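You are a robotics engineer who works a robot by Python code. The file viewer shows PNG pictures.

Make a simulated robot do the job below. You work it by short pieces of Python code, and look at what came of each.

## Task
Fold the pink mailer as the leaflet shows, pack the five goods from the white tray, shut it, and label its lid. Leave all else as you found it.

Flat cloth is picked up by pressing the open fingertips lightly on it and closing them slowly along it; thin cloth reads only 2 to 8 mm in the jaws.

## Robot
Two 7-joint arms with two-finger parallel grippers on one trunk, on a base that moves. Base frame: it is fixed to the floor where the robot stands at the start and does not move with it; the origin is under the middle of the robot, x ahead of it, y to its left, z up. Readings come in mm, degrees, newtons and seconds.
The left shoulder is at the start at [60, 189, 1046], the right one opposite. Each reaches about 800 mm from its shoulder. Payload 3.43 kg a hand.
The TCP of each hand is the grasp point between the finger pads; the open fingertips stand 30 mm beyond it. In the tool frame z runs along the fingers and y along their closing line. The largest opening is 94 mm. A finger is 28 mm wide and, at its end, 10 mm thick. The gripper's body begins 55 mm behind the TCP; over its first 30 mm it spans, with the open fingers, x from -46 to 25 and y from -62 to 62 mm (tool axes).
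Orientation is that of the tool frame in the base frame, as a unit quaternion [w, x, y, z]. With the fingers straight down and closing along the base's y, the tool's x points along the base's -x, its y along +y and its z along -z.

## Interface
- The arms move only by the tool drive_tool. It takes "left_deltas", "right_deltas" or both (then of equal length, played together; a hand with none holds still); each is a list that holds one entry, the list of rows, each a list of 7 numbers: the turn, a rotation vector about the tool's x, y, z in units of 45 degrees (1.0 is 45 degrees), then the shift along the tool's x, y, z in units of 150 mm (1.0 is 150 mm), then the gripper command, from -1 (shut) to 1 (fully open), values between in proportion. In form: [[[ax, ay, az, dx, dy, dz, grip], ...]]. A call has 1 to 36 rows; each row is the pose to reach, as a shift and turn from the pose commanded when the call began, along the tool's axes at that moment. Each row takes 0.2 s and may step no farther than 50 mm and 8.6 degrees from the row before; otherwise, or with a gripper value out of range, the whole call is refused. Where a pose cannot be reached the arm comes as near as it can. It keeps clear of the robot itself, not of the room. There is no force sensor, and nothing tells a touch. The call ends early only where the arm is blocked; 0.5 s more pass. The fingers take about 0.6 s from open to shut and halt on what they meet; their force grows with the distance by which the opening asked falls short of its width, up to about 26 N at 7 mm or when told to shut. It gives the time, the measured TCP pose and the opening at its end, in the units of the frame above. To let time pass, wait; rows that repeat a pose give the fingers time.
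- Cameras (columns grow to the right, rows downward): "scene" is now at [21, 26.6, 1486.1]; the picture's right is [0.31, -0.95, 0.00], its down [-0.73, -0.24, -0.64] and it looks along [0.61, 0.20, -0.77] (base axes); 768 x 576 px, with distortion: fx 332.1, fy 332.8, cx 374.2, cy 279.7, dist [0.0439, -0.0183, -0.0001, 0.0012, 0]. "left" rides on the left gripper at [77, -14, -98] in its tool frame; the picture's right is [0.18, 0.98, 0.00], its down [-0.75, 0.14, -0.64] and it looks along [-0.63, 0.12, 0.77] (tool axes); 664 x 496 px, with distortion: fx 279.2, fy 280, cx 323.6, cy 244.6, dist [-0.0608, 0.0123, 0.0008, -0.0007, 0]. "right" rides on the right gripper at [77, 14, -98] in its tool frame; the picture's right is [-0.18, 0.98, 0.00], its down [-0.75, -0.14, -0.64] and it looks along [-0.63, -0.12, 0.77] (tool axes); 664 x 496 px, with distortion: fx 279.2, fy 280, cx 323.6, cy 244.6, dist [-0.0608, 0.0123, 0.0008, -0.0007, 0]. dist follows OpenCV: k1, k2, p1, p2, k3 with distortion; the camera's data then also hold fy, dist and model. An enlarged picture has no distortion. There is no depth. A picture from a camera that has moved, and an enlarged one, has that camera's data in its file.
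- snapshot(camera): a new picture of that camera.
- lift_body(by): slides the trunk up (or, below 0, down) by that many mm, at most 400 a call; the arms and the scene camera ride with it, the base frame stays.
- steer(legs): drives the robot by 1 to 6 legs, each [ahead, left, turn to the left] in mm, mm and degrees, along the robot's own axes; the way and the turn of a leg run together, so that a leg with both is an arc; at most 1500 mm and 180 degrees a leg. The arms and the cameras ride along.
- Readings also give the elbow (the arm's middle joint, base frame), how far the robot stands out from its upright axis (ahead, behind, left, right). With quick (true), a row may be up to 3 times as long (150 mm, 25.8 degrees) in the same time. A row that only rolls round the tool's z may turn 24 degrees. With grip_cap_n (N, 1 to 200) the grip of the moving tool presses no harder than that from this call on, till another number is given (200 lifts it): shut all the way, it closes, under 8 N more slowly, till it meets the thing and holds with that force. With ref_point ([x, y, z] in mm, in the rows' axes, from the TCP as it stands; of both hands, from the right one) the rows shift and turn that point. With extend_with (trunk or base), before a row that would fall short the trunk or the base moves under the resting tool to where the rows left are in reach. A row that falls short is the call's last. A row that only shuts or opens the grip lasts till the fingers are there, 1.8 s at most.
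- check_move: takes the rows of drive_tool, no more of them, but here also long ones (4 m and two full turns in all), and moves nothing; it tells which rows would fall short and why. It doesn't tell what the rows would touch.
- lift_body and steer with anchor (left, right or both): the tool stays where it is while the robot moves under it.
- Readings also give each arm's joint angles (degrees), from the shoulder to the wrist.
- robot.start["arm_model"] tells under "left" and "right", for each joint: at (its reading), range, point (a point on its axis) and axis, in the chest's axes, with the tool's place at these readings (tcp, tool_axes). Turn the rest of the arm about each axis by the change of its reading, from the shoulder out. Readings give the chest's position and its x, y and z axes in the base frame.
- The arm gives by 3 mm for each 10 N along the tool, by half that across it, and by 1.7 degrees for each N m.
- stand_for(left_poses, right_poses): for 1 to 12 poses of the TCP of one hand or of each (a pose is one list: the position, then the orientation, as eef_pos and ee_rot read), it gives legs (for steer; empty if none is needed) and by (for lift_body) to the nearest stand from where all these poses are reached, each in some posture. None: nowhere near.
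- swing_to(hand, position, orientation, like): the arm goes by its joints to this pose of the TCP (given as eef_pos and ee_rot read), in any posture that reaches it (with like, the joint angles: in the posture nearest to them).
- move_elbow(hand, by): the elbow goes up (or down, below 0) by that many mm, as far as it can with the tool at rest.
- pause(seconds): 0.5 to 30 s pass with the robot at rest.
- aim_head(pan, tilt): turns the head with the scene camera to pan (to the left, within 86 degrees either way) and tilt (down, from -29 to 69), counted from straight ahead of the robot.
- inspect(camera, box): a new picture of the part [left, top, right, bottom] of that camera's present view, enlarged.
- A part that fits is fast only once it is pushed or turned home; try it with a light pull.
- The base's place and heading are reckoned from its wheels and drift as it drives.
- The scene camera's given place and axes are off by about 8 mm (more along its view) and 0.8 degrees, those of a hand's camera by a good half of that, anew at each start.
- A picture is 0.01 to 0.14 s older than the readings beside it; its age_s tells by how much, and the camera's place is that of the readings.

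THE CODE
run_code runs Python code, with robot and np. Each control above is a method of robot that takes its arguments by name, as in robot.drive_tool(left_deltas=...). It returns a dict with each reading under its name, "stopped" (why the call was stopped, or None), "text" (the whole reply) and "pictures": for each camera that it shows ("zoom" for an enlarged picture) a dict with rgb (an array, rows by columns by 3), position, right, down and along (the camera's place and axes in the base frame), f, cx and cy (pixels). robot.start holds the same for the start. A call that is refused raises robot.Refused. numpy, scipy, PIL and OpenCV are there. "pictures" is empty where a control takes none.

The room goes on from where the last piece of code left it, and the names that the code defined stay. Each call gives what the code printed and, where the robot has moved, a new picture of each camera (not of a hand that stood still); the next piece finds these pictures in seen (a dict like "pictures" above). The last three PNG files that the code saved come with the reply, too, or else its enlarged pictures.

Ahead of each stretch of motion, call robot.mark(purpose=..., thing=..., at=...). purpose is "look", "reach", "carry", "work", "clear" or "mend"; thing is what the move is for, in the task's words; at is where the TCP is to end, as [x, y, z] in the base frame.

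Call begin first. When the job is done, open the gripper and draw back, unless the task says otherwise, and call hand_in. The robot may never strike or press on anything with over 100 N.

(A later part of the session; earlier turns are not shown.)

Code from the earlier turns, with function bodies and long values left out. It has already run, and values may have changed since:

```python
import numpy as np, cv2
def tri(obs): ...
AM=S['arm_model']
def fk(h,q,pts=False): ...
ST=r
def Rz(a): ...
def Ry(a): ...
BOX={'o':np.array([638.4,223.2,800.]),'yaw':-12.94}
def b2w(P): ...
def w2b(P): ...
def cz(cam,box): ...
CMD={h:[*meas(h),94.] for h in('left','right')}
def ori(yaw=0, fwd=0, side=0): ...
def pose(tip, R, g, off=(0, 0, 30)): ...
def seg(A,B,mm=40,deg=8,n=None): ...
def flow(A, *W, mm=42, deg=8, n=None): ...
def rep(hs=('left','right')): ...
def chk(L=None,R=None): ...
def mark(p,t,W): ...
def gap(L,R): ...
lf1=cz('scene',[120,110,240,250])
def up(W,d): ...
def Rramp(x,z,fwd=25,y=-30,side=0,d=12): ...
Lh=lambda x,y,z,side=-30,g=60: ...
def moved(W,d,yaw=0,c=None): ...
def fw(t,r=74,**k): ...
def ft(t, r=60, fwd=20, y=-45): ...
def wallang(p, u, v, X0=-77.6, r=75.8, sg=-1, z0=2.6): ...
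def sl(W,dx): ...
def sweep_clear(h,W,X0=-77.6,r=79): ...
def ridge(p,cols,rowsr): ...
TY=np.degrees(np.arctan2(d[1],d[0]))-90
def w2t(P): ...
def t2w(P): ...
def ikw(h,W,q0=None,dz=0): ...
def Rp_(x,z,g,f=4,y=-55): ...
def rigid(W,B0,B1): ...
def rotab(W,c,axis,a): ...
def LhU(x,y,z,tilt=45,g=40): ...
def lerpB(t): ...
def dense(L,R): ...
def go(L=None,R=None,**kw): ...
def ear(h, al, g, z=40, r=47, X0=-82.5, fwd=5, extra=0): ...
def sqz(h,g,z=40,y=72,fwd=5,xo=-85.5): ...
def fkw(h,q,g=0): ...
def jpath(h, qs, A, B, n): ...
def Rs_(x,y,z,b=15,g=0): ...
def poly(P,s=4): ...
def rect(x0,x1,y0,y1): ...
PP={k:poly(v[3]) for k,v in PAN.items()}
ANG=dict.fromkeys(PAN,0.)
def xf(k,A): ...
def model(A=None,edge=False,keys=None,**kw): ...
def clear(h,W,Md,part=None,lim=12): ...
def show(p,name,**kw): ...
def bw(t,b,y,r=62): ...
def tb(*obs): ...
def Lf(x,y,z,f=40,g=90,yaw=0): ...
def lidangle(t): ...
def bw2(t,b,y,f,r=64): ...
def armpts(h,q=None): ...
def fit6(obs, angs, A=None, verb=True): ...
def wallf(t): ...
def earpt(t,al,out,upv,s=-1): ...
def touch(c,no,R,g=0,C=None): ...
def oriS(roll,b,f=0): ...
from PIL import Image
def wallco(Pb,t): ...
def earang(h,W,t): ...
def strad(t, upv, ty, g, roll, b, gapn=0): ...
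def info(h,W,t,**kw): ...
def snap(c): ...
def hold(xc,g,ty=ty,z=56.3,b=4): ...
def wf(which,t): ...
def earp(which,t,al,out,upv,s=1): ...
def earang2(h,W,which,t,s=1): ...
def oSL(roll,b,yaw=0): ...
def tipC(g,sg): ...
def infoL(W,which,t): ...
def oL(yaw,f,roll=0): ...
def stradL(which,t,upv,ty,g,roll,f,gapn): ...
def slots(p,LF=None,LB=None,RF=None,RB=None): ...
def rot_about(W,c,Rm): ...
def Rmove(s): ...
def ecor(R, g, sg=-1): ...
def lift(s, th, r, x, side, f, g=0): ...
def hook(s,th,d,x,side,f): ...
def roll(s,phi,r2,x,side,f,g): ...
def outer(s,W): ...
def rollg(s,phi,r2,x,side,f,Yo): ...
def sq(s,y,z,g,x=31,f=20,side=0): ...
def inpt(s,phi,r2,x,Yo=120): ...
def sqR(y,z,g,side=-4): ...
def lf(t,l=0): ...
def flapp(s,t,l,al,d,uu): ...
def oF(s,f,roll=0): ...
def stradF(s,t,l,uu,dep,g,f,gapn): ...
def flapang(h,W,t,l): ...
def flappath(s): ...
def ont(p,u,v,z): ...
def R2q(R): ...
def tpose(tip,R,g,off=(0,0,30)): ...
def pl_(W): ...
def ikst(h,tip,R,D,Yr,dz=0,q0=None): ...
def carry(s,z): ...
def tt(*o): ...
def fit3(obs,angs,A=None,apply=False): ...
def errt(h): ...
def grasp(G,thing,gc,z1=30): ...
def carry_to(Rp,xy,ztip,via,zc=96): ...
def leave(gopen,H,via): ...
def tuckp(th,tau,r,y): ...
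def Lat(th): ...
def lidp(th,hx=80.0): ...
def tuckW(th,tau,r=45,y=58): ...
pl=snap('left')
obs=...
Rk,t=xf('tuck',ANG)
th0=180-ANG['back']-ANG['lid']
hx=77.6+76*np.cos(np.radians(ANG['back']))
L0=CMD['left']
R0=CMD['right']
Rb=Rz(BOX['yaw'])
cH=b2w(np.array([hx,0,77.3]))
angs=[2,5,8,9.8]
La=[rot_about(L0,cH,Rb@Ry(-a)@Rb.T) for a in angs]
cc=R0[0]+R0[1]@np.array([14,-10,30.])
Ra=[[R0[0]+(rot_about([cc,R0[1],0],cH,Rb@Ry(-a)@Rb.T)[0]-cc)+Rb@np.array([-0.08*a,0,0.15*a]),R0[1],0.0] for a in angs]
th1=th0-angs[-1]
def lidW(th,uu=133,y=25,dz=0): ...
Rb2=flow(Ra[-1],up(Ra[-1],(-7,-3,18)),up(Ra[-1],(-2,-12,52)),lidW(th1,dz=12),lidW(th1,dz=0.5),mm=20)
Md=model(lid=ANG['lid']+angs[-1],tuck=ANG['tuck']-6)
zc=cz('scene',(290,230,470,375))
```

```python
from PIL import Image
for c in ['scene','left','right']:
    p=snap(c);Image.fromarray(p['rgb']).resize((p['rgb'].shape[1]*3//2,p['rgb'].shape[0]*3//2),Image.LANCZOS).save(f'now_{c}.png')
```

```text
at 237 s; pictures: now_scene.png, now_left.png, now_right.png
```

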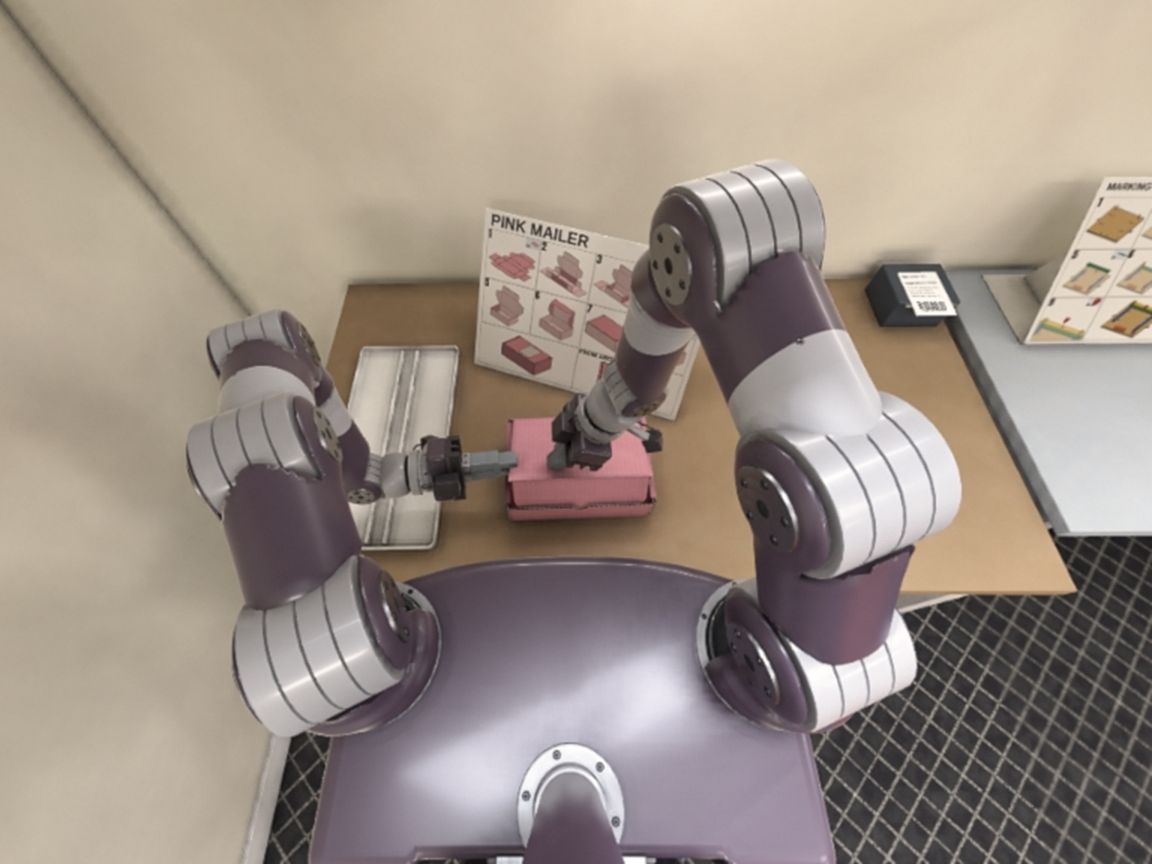

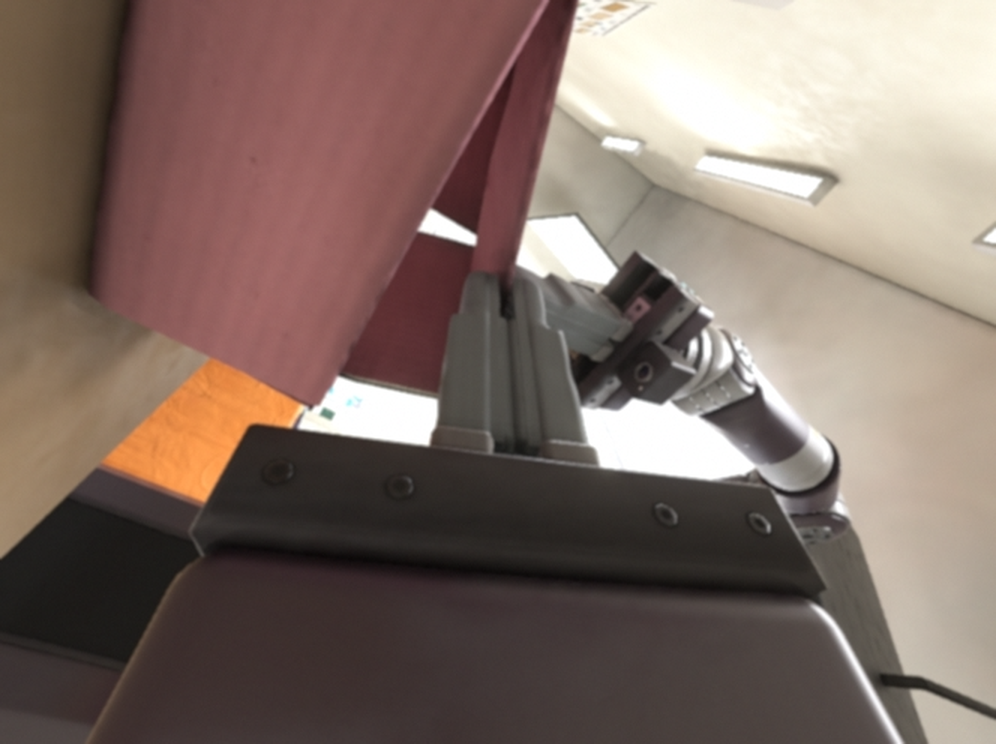

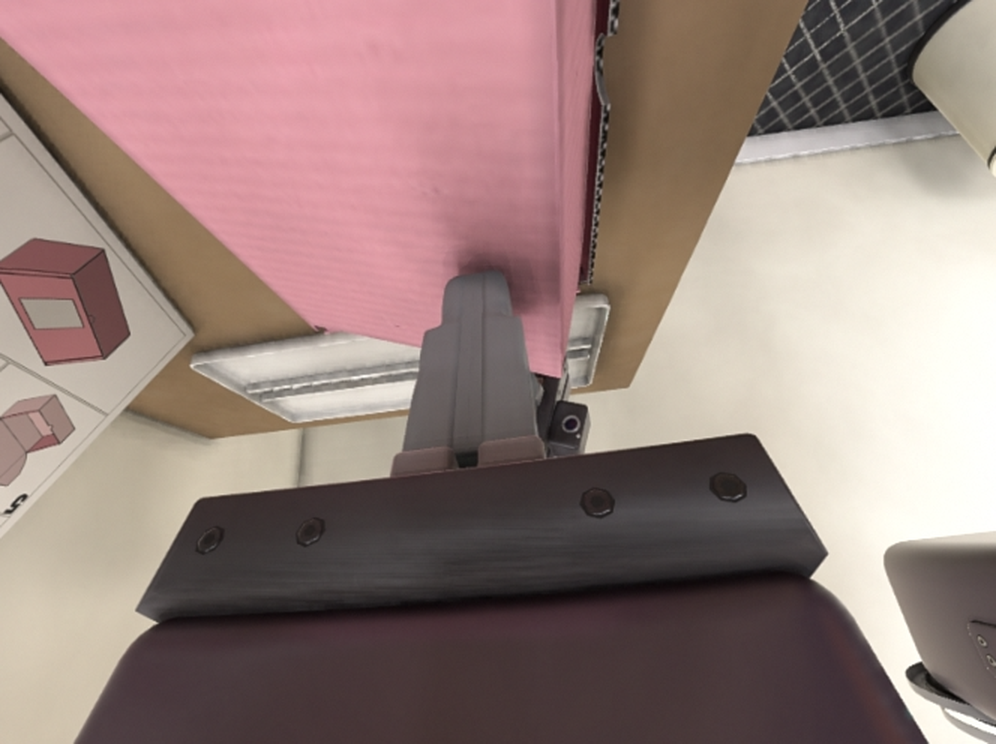

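```python
A=CMD['left']
W1=[A[0],A[1],13.0]
W2=up(W1,[0,50,0])
mark('clear','pink mailer lid',W2)
go(L=[W1]+seg(W1,W2,20))
rep()
print(ST['stopped'])
```

```text
left tip [-23.3 148.5 118.2] err [-1.4 -1.8  0.4] rot err [ 0.2 -0.   0.1] w 13.3 q [  34.   77.   17.   95. -115.  -82.  -76.]
right tip [-32.8  41.1 133.8] err [0.8 3.4 3.1] rot err [-0.1 -0.  -0.2] w 0.0 q [-21.  28.  30. 114. -88. -24.  19.]
None
at 239 s; pictures: scene, left
```

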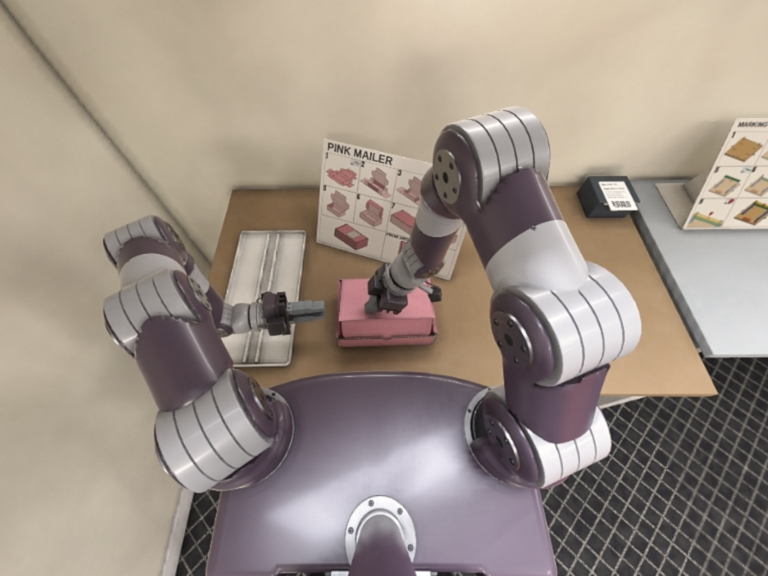

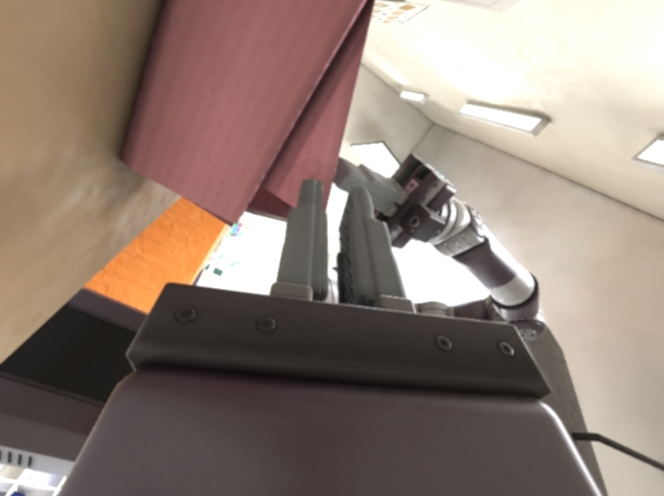

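```python
a=cz('left',[170,0,430,260]);b=cz('scene',[320,260,460,365])
```

```text
at 239 s; pictures: 514_zoom.png, 515_zoom.png
```

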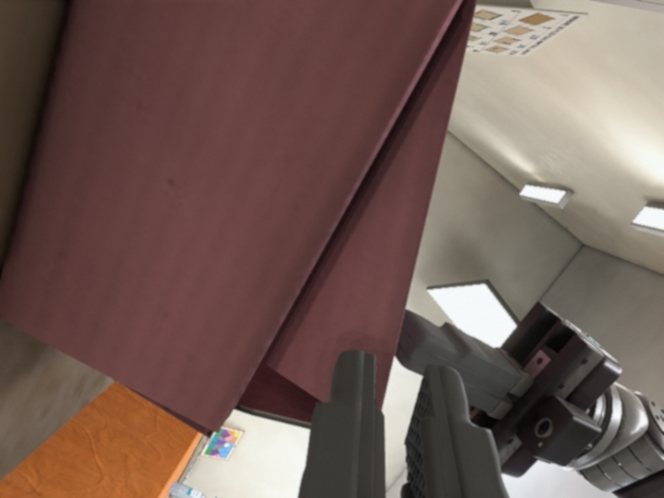

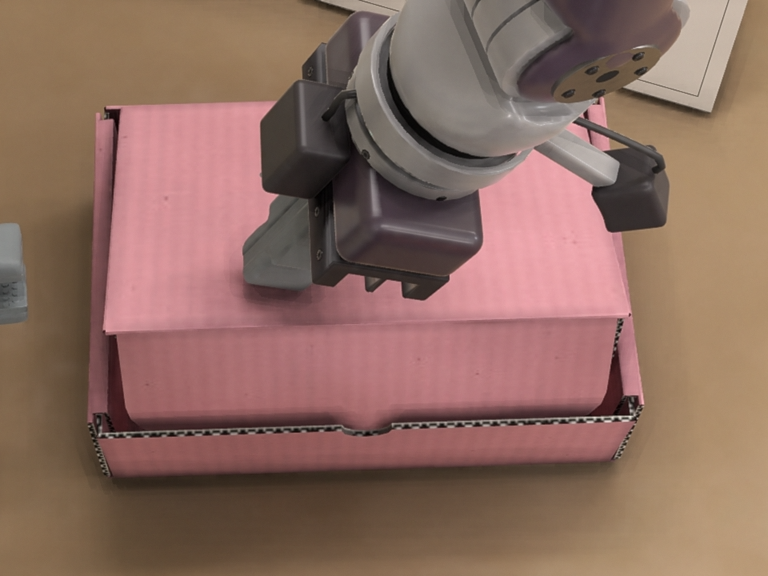

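```python
print(w2b(CMD['right'][0]),w2b(lidW(th1)[0]))
Ws=[lidW(t) for t in np.linspace(th1,8,5)[1:]]
mark('work','pink mailer lid',lidW(-1.5))
go(R=Ws)
rep(('right',))
b=cz('scene',[320,260,460,365])
```

```text
[-33.7   25.01 157.94] [-33.87  25.01 157.47]
right tip [-38.1  41.7 105.3] err [2.8 4.  2.3] rot err [ 0.  -0.1 -0.1] w 0.0 q [-21.  30.  37. 109. -80. -24.  11.]
at 240 s; pictures: scene, right, 517_zoom.png
```

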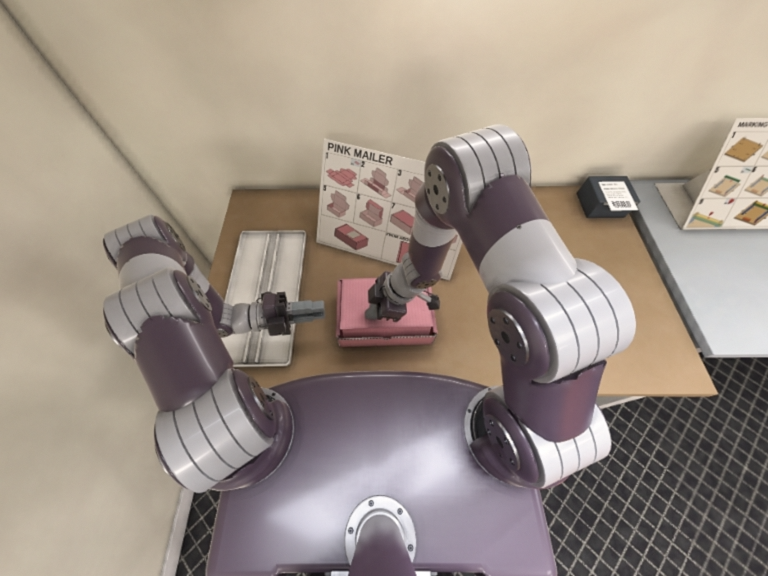

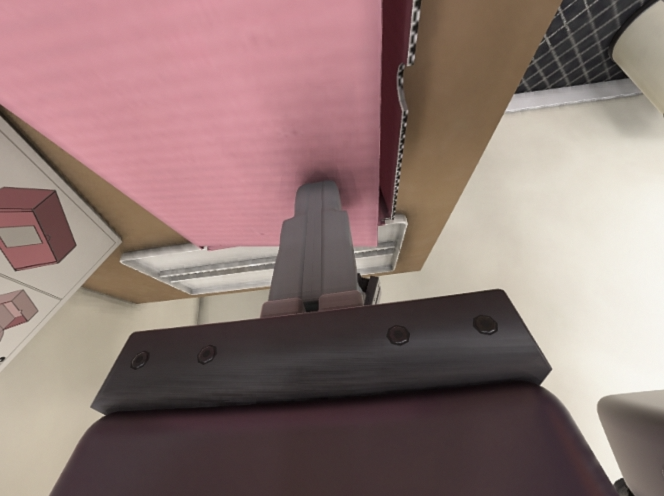

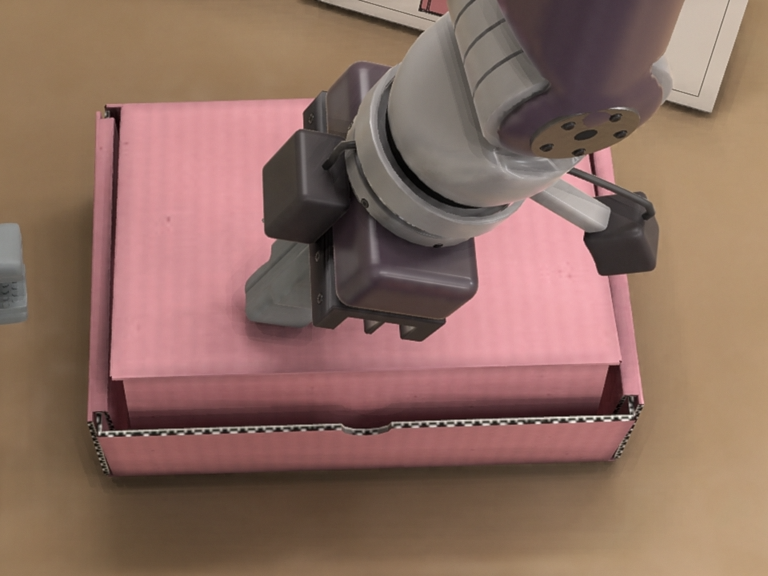

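```python
Ws=[lidW(t) for t in np.linspace(8,-2.2,6)[1:]]
go(R=Ws+[Ws[-1]]*2)
rep(('right',))
b=cz('scene',[320,260,460,365])
```

```text
right tip [-58.6  41.4  81.4] err [3.7 3.7 2. ] rot err [ 0.  -0.1 -0.1] w 0.0 q [-23.  28.  46. 105. -70. -25.   1.]
at 242 s; pictures: scene, right, 520_zoom.png
```

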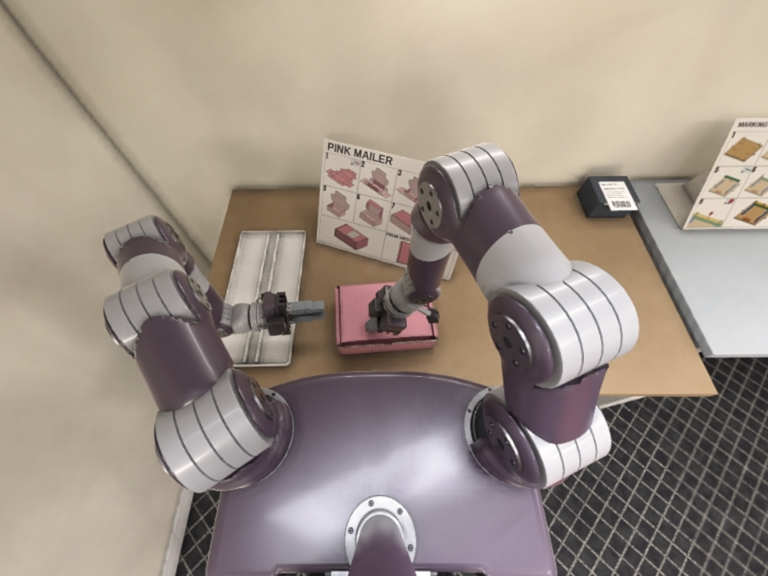

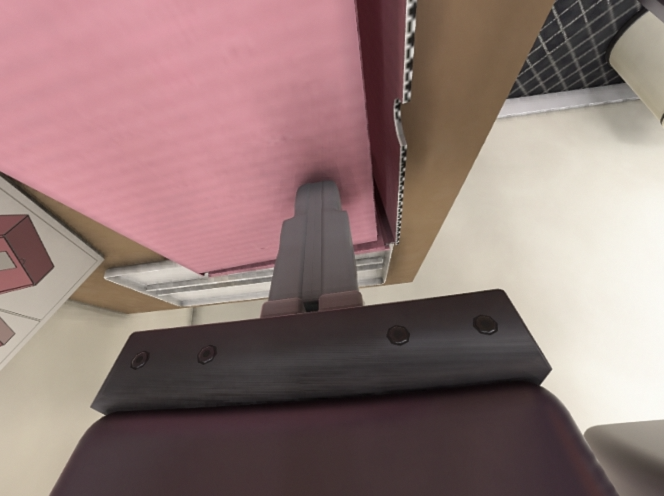

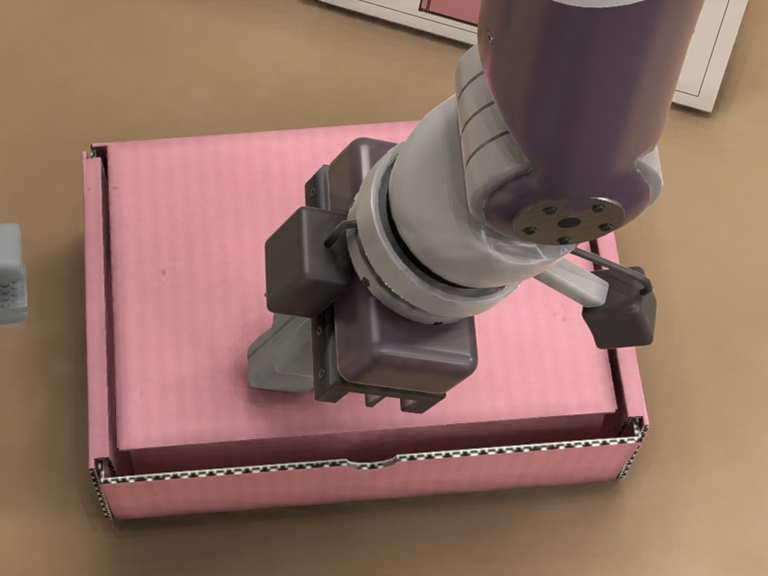

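```python
A=CMD['right']
W=up(A,[0,0,30])
mark('clear','pink mailer lid',W)
go(R=seg(A,W,10))
rep(('right',))
b=cz('scene',[320,265,460,370])
```

```text
right tip [-59.1  42.1 110.6] err [3.3 4.4 1.2] rot err [ 0.   0.  -0.1] w 0.0 q [-23.  25.  41. 111. -75. -24.   6.]
at 243 s; pictures: scene, right, 523_zoom.png
```

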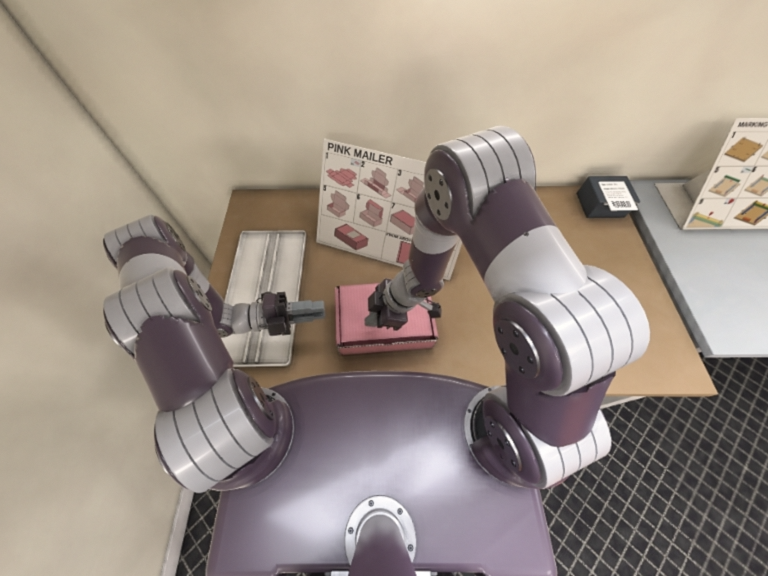

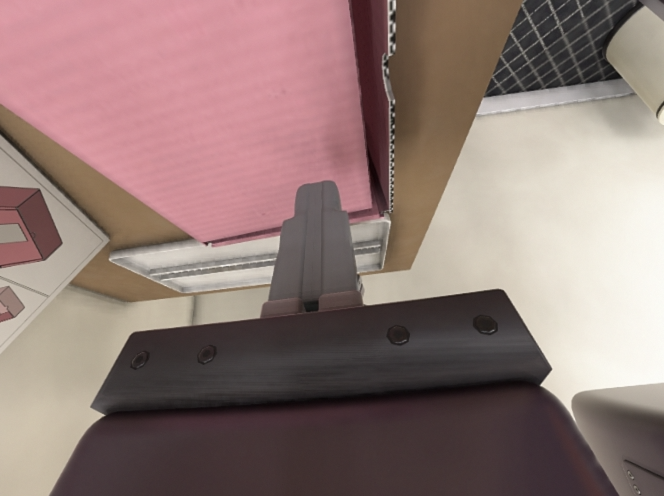

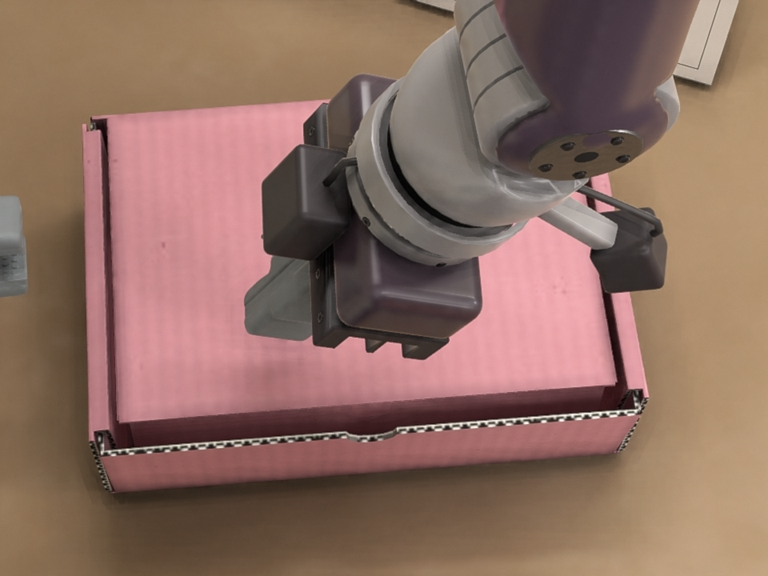

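```python
Image.fromarray(lf1['rgb']).save('lf1_again.png')
d1=cz('scene',[560,160,660,235]);Image.fromarray(d1['rgb']).save('d1.png')
d2=cz('scene',[305,190,465,290]);Image.fromarray(d2['rgb']).save('d2.png')
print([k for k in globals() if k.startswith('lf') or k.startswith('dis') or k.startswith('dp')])
```

```text
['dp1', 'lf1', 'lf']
at 243 s; pictures: lf1_again.png, d1.png, d2.png
```

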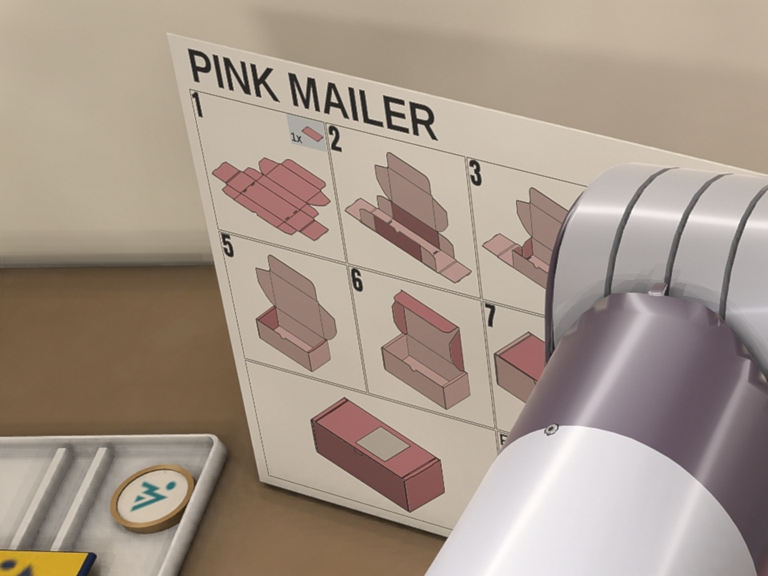

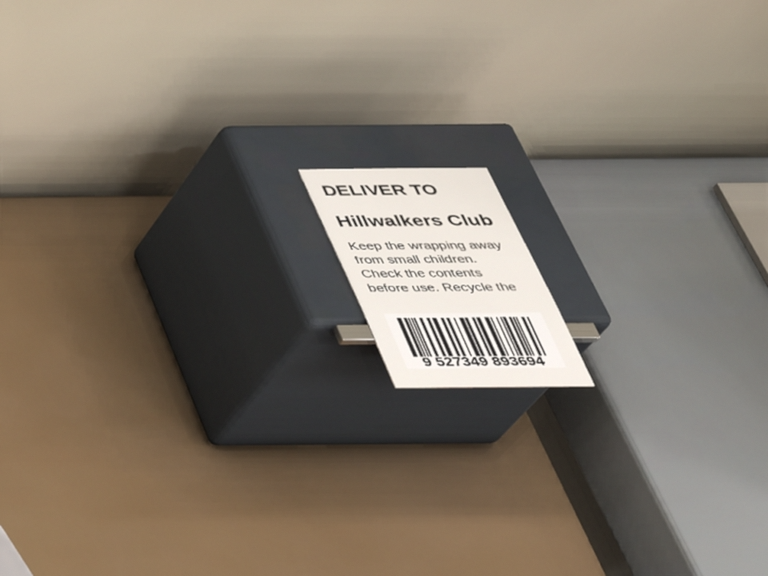

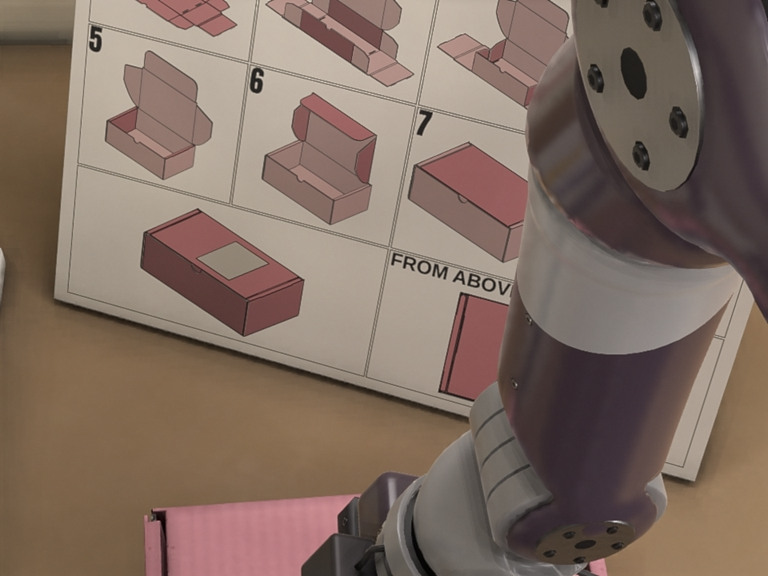

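```python
for h in CMD:
    print(h,(Rz(TY).T@CMD[h][1]).round(2),w2t(CMD[h][0]))
print({k:v for k,v in ST.items() if k not in('pictures','text')})
```

```text
left [[ 0.91  0.38  0.13]
 [ 0.15 -0.01 -0.99]
 [-0.38  0.92 -0.06]] [167.11 644.37 119.8 ]
right [[ 0.03 -1.   -0.02]
 [-0.91 -0.04  0.42]
 [-0.42  0.   -0.91]] [135.38 487.99 136.6 ]
{'stopped': None, 'time_s': 242.8, 'left_eef_pos': [734.8, 871.2, 920.2], 'left_ee_rot': [0.665, 0.722, 0.112, -0.158], 'left_gripper_width': 13.3, 'left_joint angles': [33.9, 76.7, 17.1, 95.2, -115.3, -82.3, -75.9], 'left_elbow': [758.4, 1078.8, 1206.5], 'right_eef_pos': [676.2, 730.4, 937.8], 'right_ee_rot': [0.166, -0.626, 0.749, 0.139], 'right_gripper_width': 0.0, 'right_joint angles': [-22.7, 25.1, 40.9, 111.1, -74.8, -24.1, 6.3], 'right_elbow': [608.3, 637.5, 1390.4], "right joints allow a turn about the tool's z of": [180.0, -230.0], 'trunk travel left (down, up)': [-788.0, 202.0], 'robot x, y, heading': [370.1, 790.1, -12.2], 'stands out': [417.0, 258.0, 432.0, 273.0], 'chest position': [371.7, 790.2, 1215.6], 'chest axes': [[0.9774, -0.2114, -0.0014], [0.2114, 0.9774, -0.001], [0.0016, 0.0006, 1.0]], 'head pan, tilt': [0.1, 60.0]}
at 243 s; pictures: none, as the robot has not moved
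```

```python
print(np.array(AM['right']['range']).round(0).tolist());print(np.array(AM['left']['range']).round(0).tolist())
bz=cz('scene',[320,265,460,370])
for nm,(u,v) in dict(fl=(91,441),fr=(648,398),bl=(83,124)).items(): print(nm,ont(bz,u,v,81))
qr=ST['right_joint angles'];ql=ST['left_joint angles']
def rel(h,tip,R,D,Yr,dz,q0):
    q,e=ikst(h,tip,R,D,Yr,dz,q0);J=fk(h,q,True)[2];return q.round(0),round(e,1),'elbow',(J[3]+[-D,Yr,390+dz]).round(0),'wrist',(J[5]+[-D,Yr,390+dz]).round(0)
for D,Yr,dz in[(200,60,25),(250,0,25),(300,0,25),(250,60,25),(250,0,-100),(300,0,-100),(300,-30,-200)]:
    for q0 in (qr,[10,20,0,70,0,0,0]):
        print('pick',D,Yr,dz,rel('right',(520,-240,80),ori(90,90,0),D,Yr,dz,q0))
for D,Yr,dz in[(330,480,25),(380,480,25),(380,560,25),(420,480,25),(380,480,-100),(420,480,-100)]:
    print('lay',D,Yr,dz,rel('right',(140,464,95),ori(90,82,0),D,Yr,dz,[10,20,0,70,0,0,0]))
    print('    press',rel('left',(225,464,78),ori(180,0,-30),D,Yr,dz,ql))
    print('    press2',rel('left',(225,464,78),ori(-90,20,-20),D,Yr,dz,ql))
```

```text
[[-129.0, 129.0], [-18.0, 155.0], [-26.0, 95.0], [2.0, 147.0], [-164.0, 164.0], [-115.0, 55.0], [-172.0, 172.0]]
[[-129.0, 129.0], [-18.0, 155.0], [-26.0, 95.0], [2.0, 147.0], [-164.0, 164.0], [-115.0, 55.0], [-172.0, 172.0]]
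fl [ 93.4 583.6  81. ]
fr [111.3 341.6  81. ]
bl [248.6 595.4  81. ]
pick 200 60 25 (array([ 15.,  94.,  18.,  42., -16., -66., -83.]), np.float64(0.0), 'elbow', array([ 141., -203.,  310.]), 'wrist', array([ 283., -240.,   80.]))
pick 200 60 25 (array([ 15.,  94.,  19.,  41., -16., -65., -83.]), np.float64(0.0), 'elbow', array([ 140., -203.,  309.]), 'wrist', array([ 283., -240.,   80.]))
pick 250 0 25 (array([  6., 108.,   4.,  31.,  -8., -53., -85.]), np.float64(0.0), 'elbow', array([  93., -220.,  274.]), 'wrist', array([ 283., -240.,   80.]))
pick 250 0 25 (array([  6., 108.,   4.,  30.,  -8., -53., -85.]), np.float64(0.0), 'elbow', array([  92., -220.,  274.]), 'wrist', array([ 283., -240.,   80.]))
pick 300 0 25 (array([  5., 122., -12.,  20.,  -8., -36., -84.]), np.float64(26.6), 'elbow', array([  32., -215.,  247.]), 'wrist', array([ 263., -236.,  104.]))
pick 300 0 25 (array([  5., 122., -12.,  20.,  -8., -36., -84.]), np.float64(26.6), 'elbow', array([  32., -215.,  247.]), 'wrist', array([ 263., -236.,  104.]))
pick 250 60 25 (array([ 13., 116.,  -3.,  25., -18., -48., -78.]), np.float64(0.0), 'elbow', array([  79., -192.,  254.]), 'wrist', array([ 283., -240.,   80.]))
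pick 250 60 25 (array([ 13., 116.,  -3.,  24., -18., -48., -78.]), np.float64(0.0), 'elbow', array([  78., -192.,  254.]), 'wrist', array([ 283., -240.,   80.]))
pick 250 0 -100 (array([  6.,  72.,  23.,  54.,  -7., -59., -86.]), np.float64(0.0), 'elbow', array([ 114., -222.,  293.]), 'wrist', array([ 283., -240.,   80.]))
pick 250 0 -100 (array([  6.,  72.,  23.,  54.,  -7., -59., -86.]), np.float64(0.0), 'elbow', array([ 114., -222.,  293.]), 'wrist', array([ 283., -240.,   80.]))
pick 300 0 -100 (array([  6.,  86.,  10.,  40.,  -8., -46., -85.]), np.float64(0.0), 'elbow', array([  70., -220.,  249.]), 'wrist', array([ 283., -240.,   80.]))
pick 300 0 -100 (array([  6.,  86.,  10.,  40.,  -8., -46., -85.]), np.float64(0.0), 'elbow', array([  70., -220.,  250.]), 'wrist', array([ 283., -240.,   80.]))
pick 300 -30 -200 (array([  2.,  66.,  16.,  53.,  -3., -44., -88.]), np.float64(0.0), 'elbow', array([  66., -232.,  244.]), 'wrist', array([ 283., -240.,   80.]))
pick 300 -30 -200 (array([  2.,  66.,  15.,  54.,  -3., -45., -88.]), np.float64(0.0), 'elbow', array([  66., -232.,  245.]), 'wrist', array([ 283., -240.,   80.]))
lay 330 480 25 (array([-45.,  66.,  41.,  88.,  44., -93., -79.]), np.float64(0.0), 'elbow', array([-67., 491., 397.]), 'wrist', array([-95., 464., 128.]))
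    press (array([ -10.,   73.,   -1.,   72., -132.,  -41.,  -28.]), np.float64(0.0), 'elbow', array([ 38., 614., 479.]), 'wrist', array([223., 581., 282.]))
    press2 (array([-17.,  64.,  -1.,  95., -72., -12.,   6.]), np.float64(0.0), 'elbow', array([ 16., 579., 524.]), 'wrist', array([143., 539., 286.]))
lay 380 480 25 (array([-37.,  67.,  38.,  83.,  37., -89., -85.]), np.float64(0.0), 'elbow', array([-91., 467., 400.]), 'wrist', array([-95., 464., 128.]))
    press (array([  -9.,   85.,   -7.,   51., -141.,  -52.,  -16.]), np.float64(0.0), 'elbow', array([ -4., 618., 428.]), 'wrist', array([223., 581., 282.]))
    press2 (array([ -16.,   72.,   -6.,   83., -116.,  -14.,   49.]), np.float64(0.0), 'elbow', array([-22., 585., 498.]), 'wrist', array([143., 540., 286.]))
lay 380 560 25 (array([-22.,  63.,  49.,  83.,  22., -95., -85.]), np.float64(0.0), 'elbow', array([-66., 476., 398.]), 'wrist', array([-95., 464., 128.]))
    press (array([ -17.,   92.,   -9.,   39., -144.,  -55.,   -3.]), np.float64(0.0), 'elbow', array([-15., 654., 394.]), 'wrist', array([223., 581., 282.]))
    press2 (array([ -24.,   76.,   -7.,   73., -141.,  -14.,   82.]), np.float64(0.0), 'elbow', array([-34., 619., 478.]), 'wrist', array([143., 540., 285.]))
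lay 420 480 25 (array([-33.,  69.,  35.,  78.,  33., -84., -89.]), np.float64(0.0), 'elbow', array([-114.,  451.,  399.]), 'wrist', array([-95., 464., 128.]))
    press (array([  -9.,  103.,  -12.,   20., -148.,  -67.,   -3.]), np.float64(8.1), 'elbow', array([-51., 622., 344.]), 'wrist', array([211., 582., 283.]))
    press2 (array([ -14.,   78.,   -7.,   68., -140.,  -21.,   72.]), np.float64(0.0), 'elbow', array([-54., 590., 467.]), 'wrist', array([143., 540., 285.]))
lay 380 480 -100 (array([-37.,  42.,  39., 103.,  37., -85., -88.]), np.float64(0.0), 'elbow', array([-108.,  454.,  400.]), 'wrist', array([-95., 464., 128.]))
    press (array([  -9.,   68.,   -7.,   61., -144.,  -58.,  -10.]), np.float64(0.0), 'elbow', array([-22., 620., 396.]), 'wrist', array([223., 581., 282.]))
    press2 (array([ -15.,   55.,   -6.,   88., -143.,  -22.,   77.]), np.float64(0.0), 'elbow', array([-59., 595., 461.]), 'wrist', array([143., 540., 285.]))
lay 420 480 -100 (array([-33.,  44.,  36.,  98.,  33., -80., -91.]), np.float64(0.0), 'elbow', array([-132.,  440.,  397.]), 'wrist', array([-95., 464., 128.]))
    press (array([  -8.,   85.,  -12.,   32., -149.,  -73.,   -0.]), np.float64(0.0), 'elbow', array([-44., 621., 318.]), 'wrist', array([223., 581., 282.]))
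    press2 (array([ -14.,   61.,   -7.,   75., -152.,  -29.,   85.]), np.float64(0.0), 'elbow', array([-81., 597., 430.]), 'wrist', array([143., 540., 286.]))
at 243 s; pictures: 527_zoom.png
```

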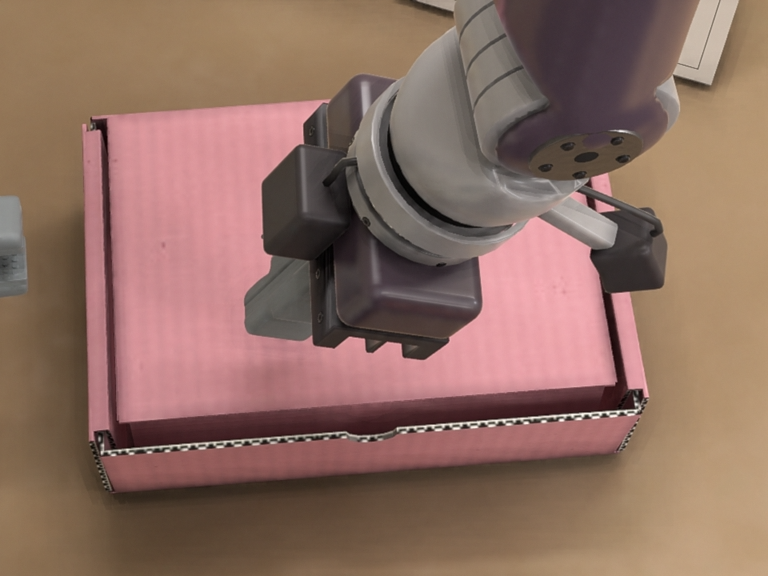

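```python
WL=tpose((160,640,235),ori(180,0,-35),0)
WR=tpose((190,200,175),ori(90,45,0),30)
A=CMD['left'];L=flow(A,up([A[0],A[1],13],[0,12,45]),WL)
B=CMD['right'];Rr=flow(B,up(B,[0,-25,45]),WR)
print(len(L),len(Rr),gap(L,Rr))
print(ikw('left',WL,ql),ikw('right',WR,qr))
chk(L,Rr)
Md=model(lid=0,flapL=88)
print([clear('left',w,Md,lim=30) for w in L])
```

```text
9 9 [127. 151. 179. 202. 229. 261. 298. 339. 386.]
(array([  20.1 ,   24.3 ,    8.1 ,  130.87, -128.35,  -43.36,  -66.76]), np.float64(0.003107041086054557)) (array([ 35.55, -13.88,  77.49, 113.68, -37.1 , -42.76, -87.73]), np.float64(0.007714579490829279))
9 rows: every row is in reach
[{}, {}, {}, {}, {}, {}, {}, {}, {}]
at 243 s; pictures: scene
```

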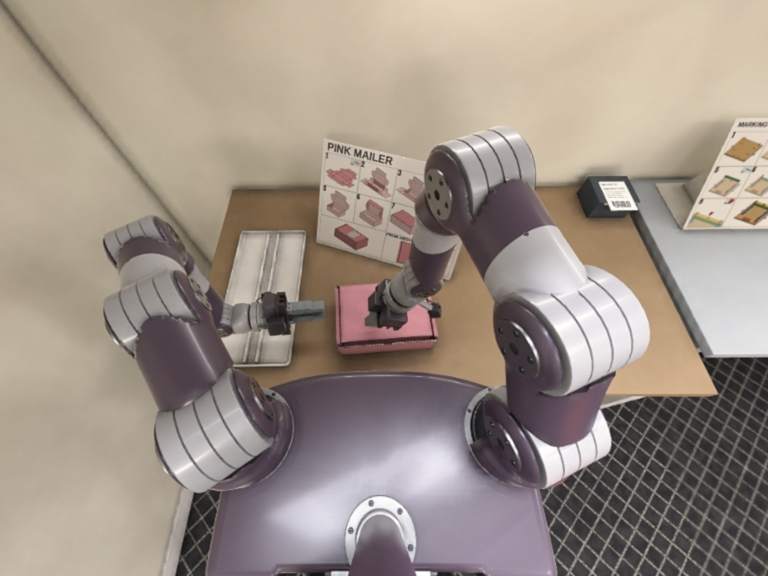

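```python
WR=tpose((225,180,160),ori(90,45,0),30)
Rr=flow(B,up(B,[0,-25,45]),WR)
mark('clear','pink mailer',WR)
go(L,Rr);rep()
lz=cz('scene',[375,170,475,290]);Image.fromarray(lz['rgb']).save('lz.png')
bz=cz('scene',[320,265,460,370]);Image.fromarray(bz['rgb']).save('bz.png')
d1=cz('scene',[560,160,660,235]);Image.fromarray(d1['rgb']).save('d1.png')
```

```text
left tip [-32.2 173.3 235.8] err [-0.2 -2.7  0.8] rot err [ 0.1 -0.   0.3] w 0.0 q [  20.   23.   10.  130. -128.  -43.  -66.]
right tip [  16.7 -281.   161.5] err [1.1 5.  1.5] rot err [0.1 0.  0.2] w 29.3 q [ 34. -13.  85.  98. -41. -37. -80.]
at 245 s; pictures: scene, right, left, lz.png, bz.png, d1.png
```

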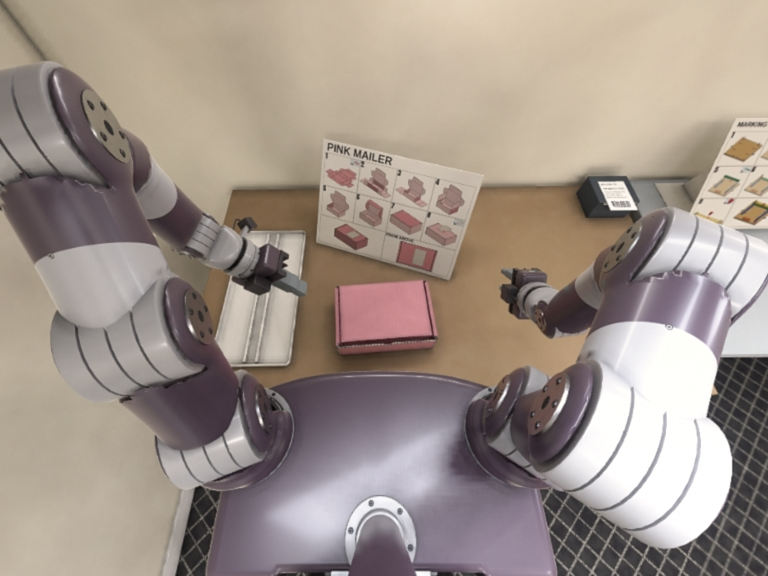

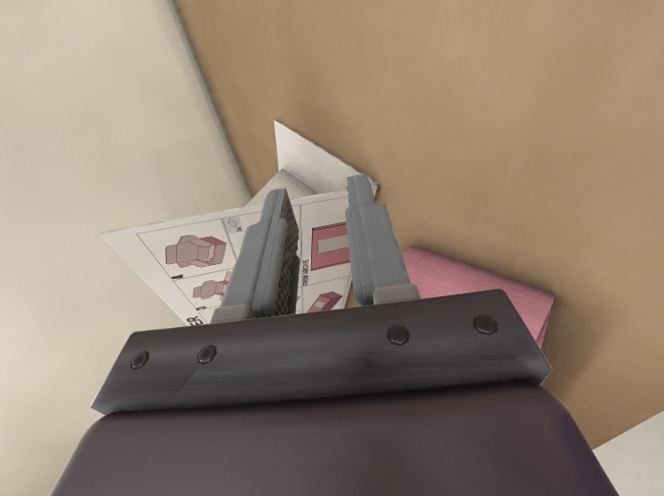

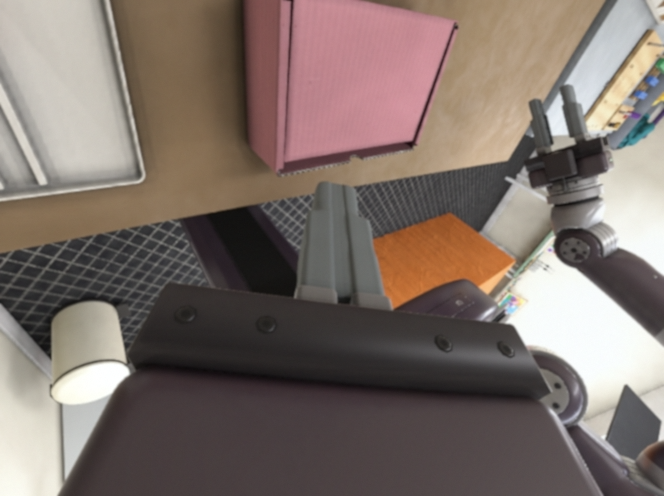

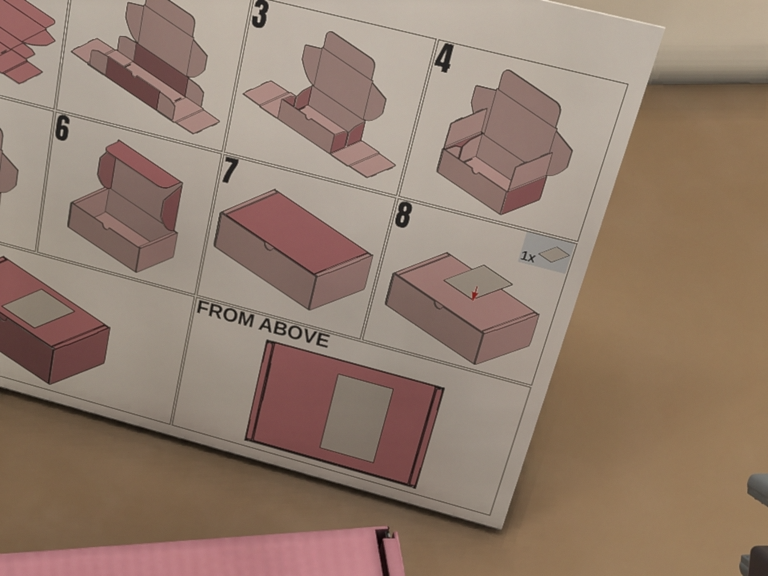

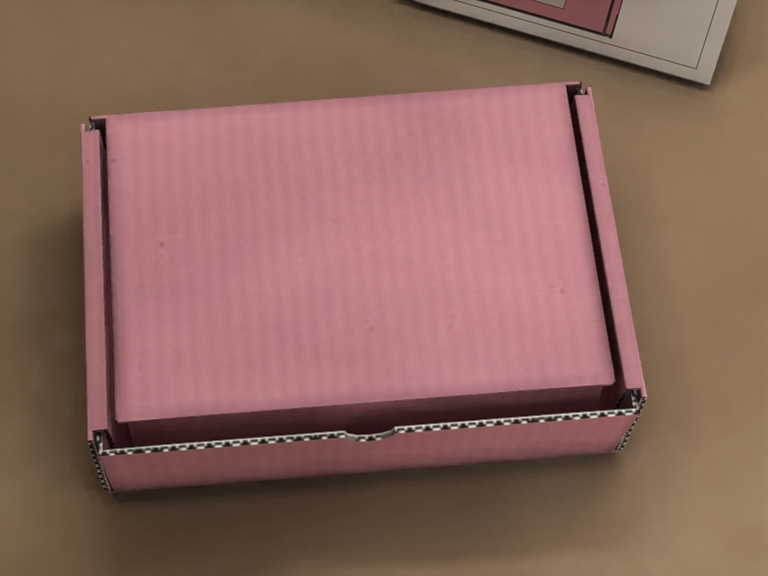

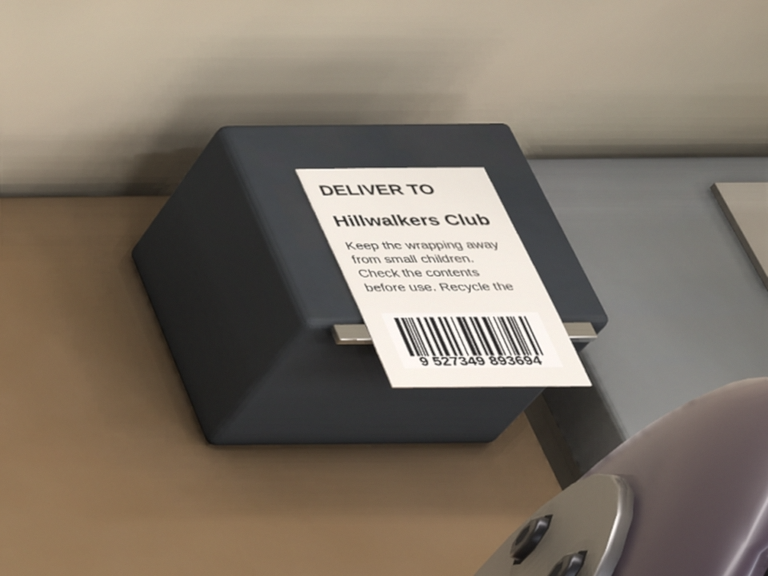

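```python
lz2=cz('scene',[388,232,444,280]);Image.fromarray(lz2['rgb']).save('lz2.png')
lb=cz('left',[235,0,475,190]);Image.fromarray(lb['rgb']).save('lb.png')
print(lz2['rgb'].shape,lb['rgb'].shape)
```

```text
(576, 768, 3) (498, 664, 3)
at 245 s; pictures: lz2.png, lb.png
```

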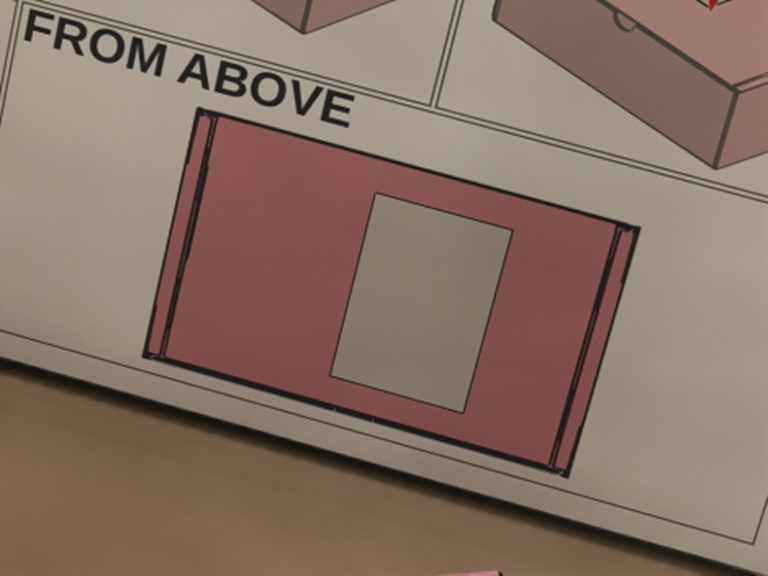

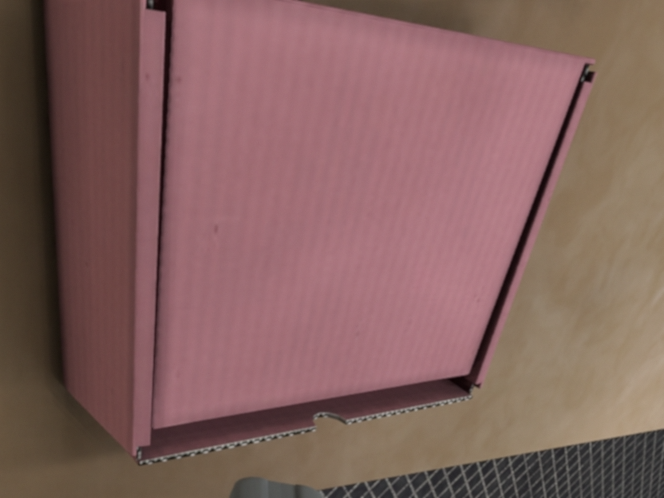

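```python
src=np.float32([[198,108],[640,227.5],[568,477],[143,356]]);dst=np.float32([[79,121],[79,-121],[-79,-121],[-79,121]])
H=cv2.getPerspectiveTransform(src,dst)
lab=cv2.perspectiveTransform(np.float32([[[376.5,193],[513,230],[464,413],[330,375.5]]]),H)[0];print(lab.round(1),lab.mean(0))
print('notch',cv2.perspectiveTransform(np.float32([[[335,409],[373,420]]]),H)[0])
for nm,a,b in [('lidFL',(116,422),(154,428)),('lidFR',(614,384),(471,376)),('backR',(580,82),(595,60)),('wallFL',(100,453),(139,463)),('wallFR',(640,409),(472,396)),('stripL_back',(83,131),(141,9)),('stripR_f',(645,398),(482,383))]:
    X,e=tri([(bz,*a),(lb,*b)]);print(nm,w2t(X).round(1),w2b(X).round(1),e)
print({k:(PP[k][1].min(0).round(1),PP[k][1].max(0).round(1)) for k in('lid','front','back','tuck','base')})
```

```text
[[ 57.8  17.2]
 [ 57.9 -57.7]
 [-58.1 -57.9]
 [-58.4  17.6]] [ -0.19 -20.2 ]
notch [[-77.98  10.52]
 [-78.09 -11.14]]
lidFL [104.4 572.6  74.6] [-90.2 110.7  74.6] [0.9, 0.9]
lidFR [120.2 353.6  76.4] [ -82.7 -108.7   76.4] [1.1, 1.1]
backR [272.1 357.   77.9] [  69.3 -111.1   77.9] [0.8, 0.8]
wallFL [ 89.2 579.3  76.8] [-105.2  118.    76.8] [0.1, 0.1]
wallFR [107.6 343.9  76.7] [ -95.6 -118.    76.7] [0.1, 0.1]
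stripL_back [246.2 595.   78.5] [ 52.4 127.8  78.5] [0.1, 0.1]
stripR_f [114.5 340.1  76.2] [ -88.8 -122.    76.2] [1.9, 1.9]
{'lid': (array([ 153.6, -111. ,    1.3]), array([302. , 111. ,   1.3])), 'front': (array([-153.4, -118.2,    1.3]), array([-77.6, 118.2,   1.3])), 'back': (array([  77.6, -118. ,    1.3]), array([153.4, 118. ,   1.3])), 'tuck': (array([ 302. , -105. ,    1.3]), array([372. , 105. ,   1.3])), 'base': (array([ -77.6, -119. ,    1.3]), array([ 77.6, 119. ,   1.3]))}
at 245 s; pictures: none, as the robot has not moved
```

```python
ANG.update(lid=90.0,flapL=88.0)
obs=[]
for p,pts in((bz,[(116,422),(614,384),(580,82),(100,453),(640,409),(90,118)]),(lb,[(154,428),(471,376),(595,60),(139,463),(472,396)])):
    for (u,v),(k,X) in zip(pts,[('lid',(302,111,0)),('lid',(302,-111,0)),('back',(153.4,-118,0)),('front',(-153.4,118.2,1.3)),('front',(-153.4,-118.2,1.3)),('back',(153.4,118,0))]): obs.append((p,u,v,k,X))
fit3(obs,['lid','front','back'],apply=True)
print(w2t(BOX['o']),BOX['yaw']-TY,'start in table frame',w2t(np.array([0,0,0.])))
pl=snap('left')
for z in(-400,-200,-50,0):
    print(z,[ont(pl,u,v,z)[:2].tolist() for u,v in[(375,238),(451,213),(515,260),(480,285),(392,305)]])
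o=cz('left',[330,140,600,340])
```

```text
dx dy yaw [-14.7   3.5   2.3] {'lid': 91.1, 'front': 83.8, 'back': 90.2} res [0.8 2.5 0.6 0.2 0.1 0.7 1.5 1.3 1.8 0.4 0.2]
[183.9  468.25   0.  ] 4.400659337268637 start in table frame [-366.66 -365.13 -800.  ]
-400 [[-645.3, -340.4], [-643.6, -1108.1], [-2653.0, -5191.8], [-2733.2, -3830.2], [-1613.2, -977.2]]
-200 [[-404.0, -48.8], [-402.8, -607.1], [-1863.9, -3576.4], [-1922.1, -2586.4], [-1107.8, -511.9]]
-50 [[-223.0, 169.8], [-222.1, -231.3], [-1272.0, -2364.9], [-1313.8, -1653.5], [-728.7, -162.9]]
0 [[-162.7, 242.7], [-161.9, -106.0], [-1074.7, -1961.0], [-1111.1, -1342.5], [-602.4, -46.6]]
at 245 s; pictures: 538_zoom.png
```

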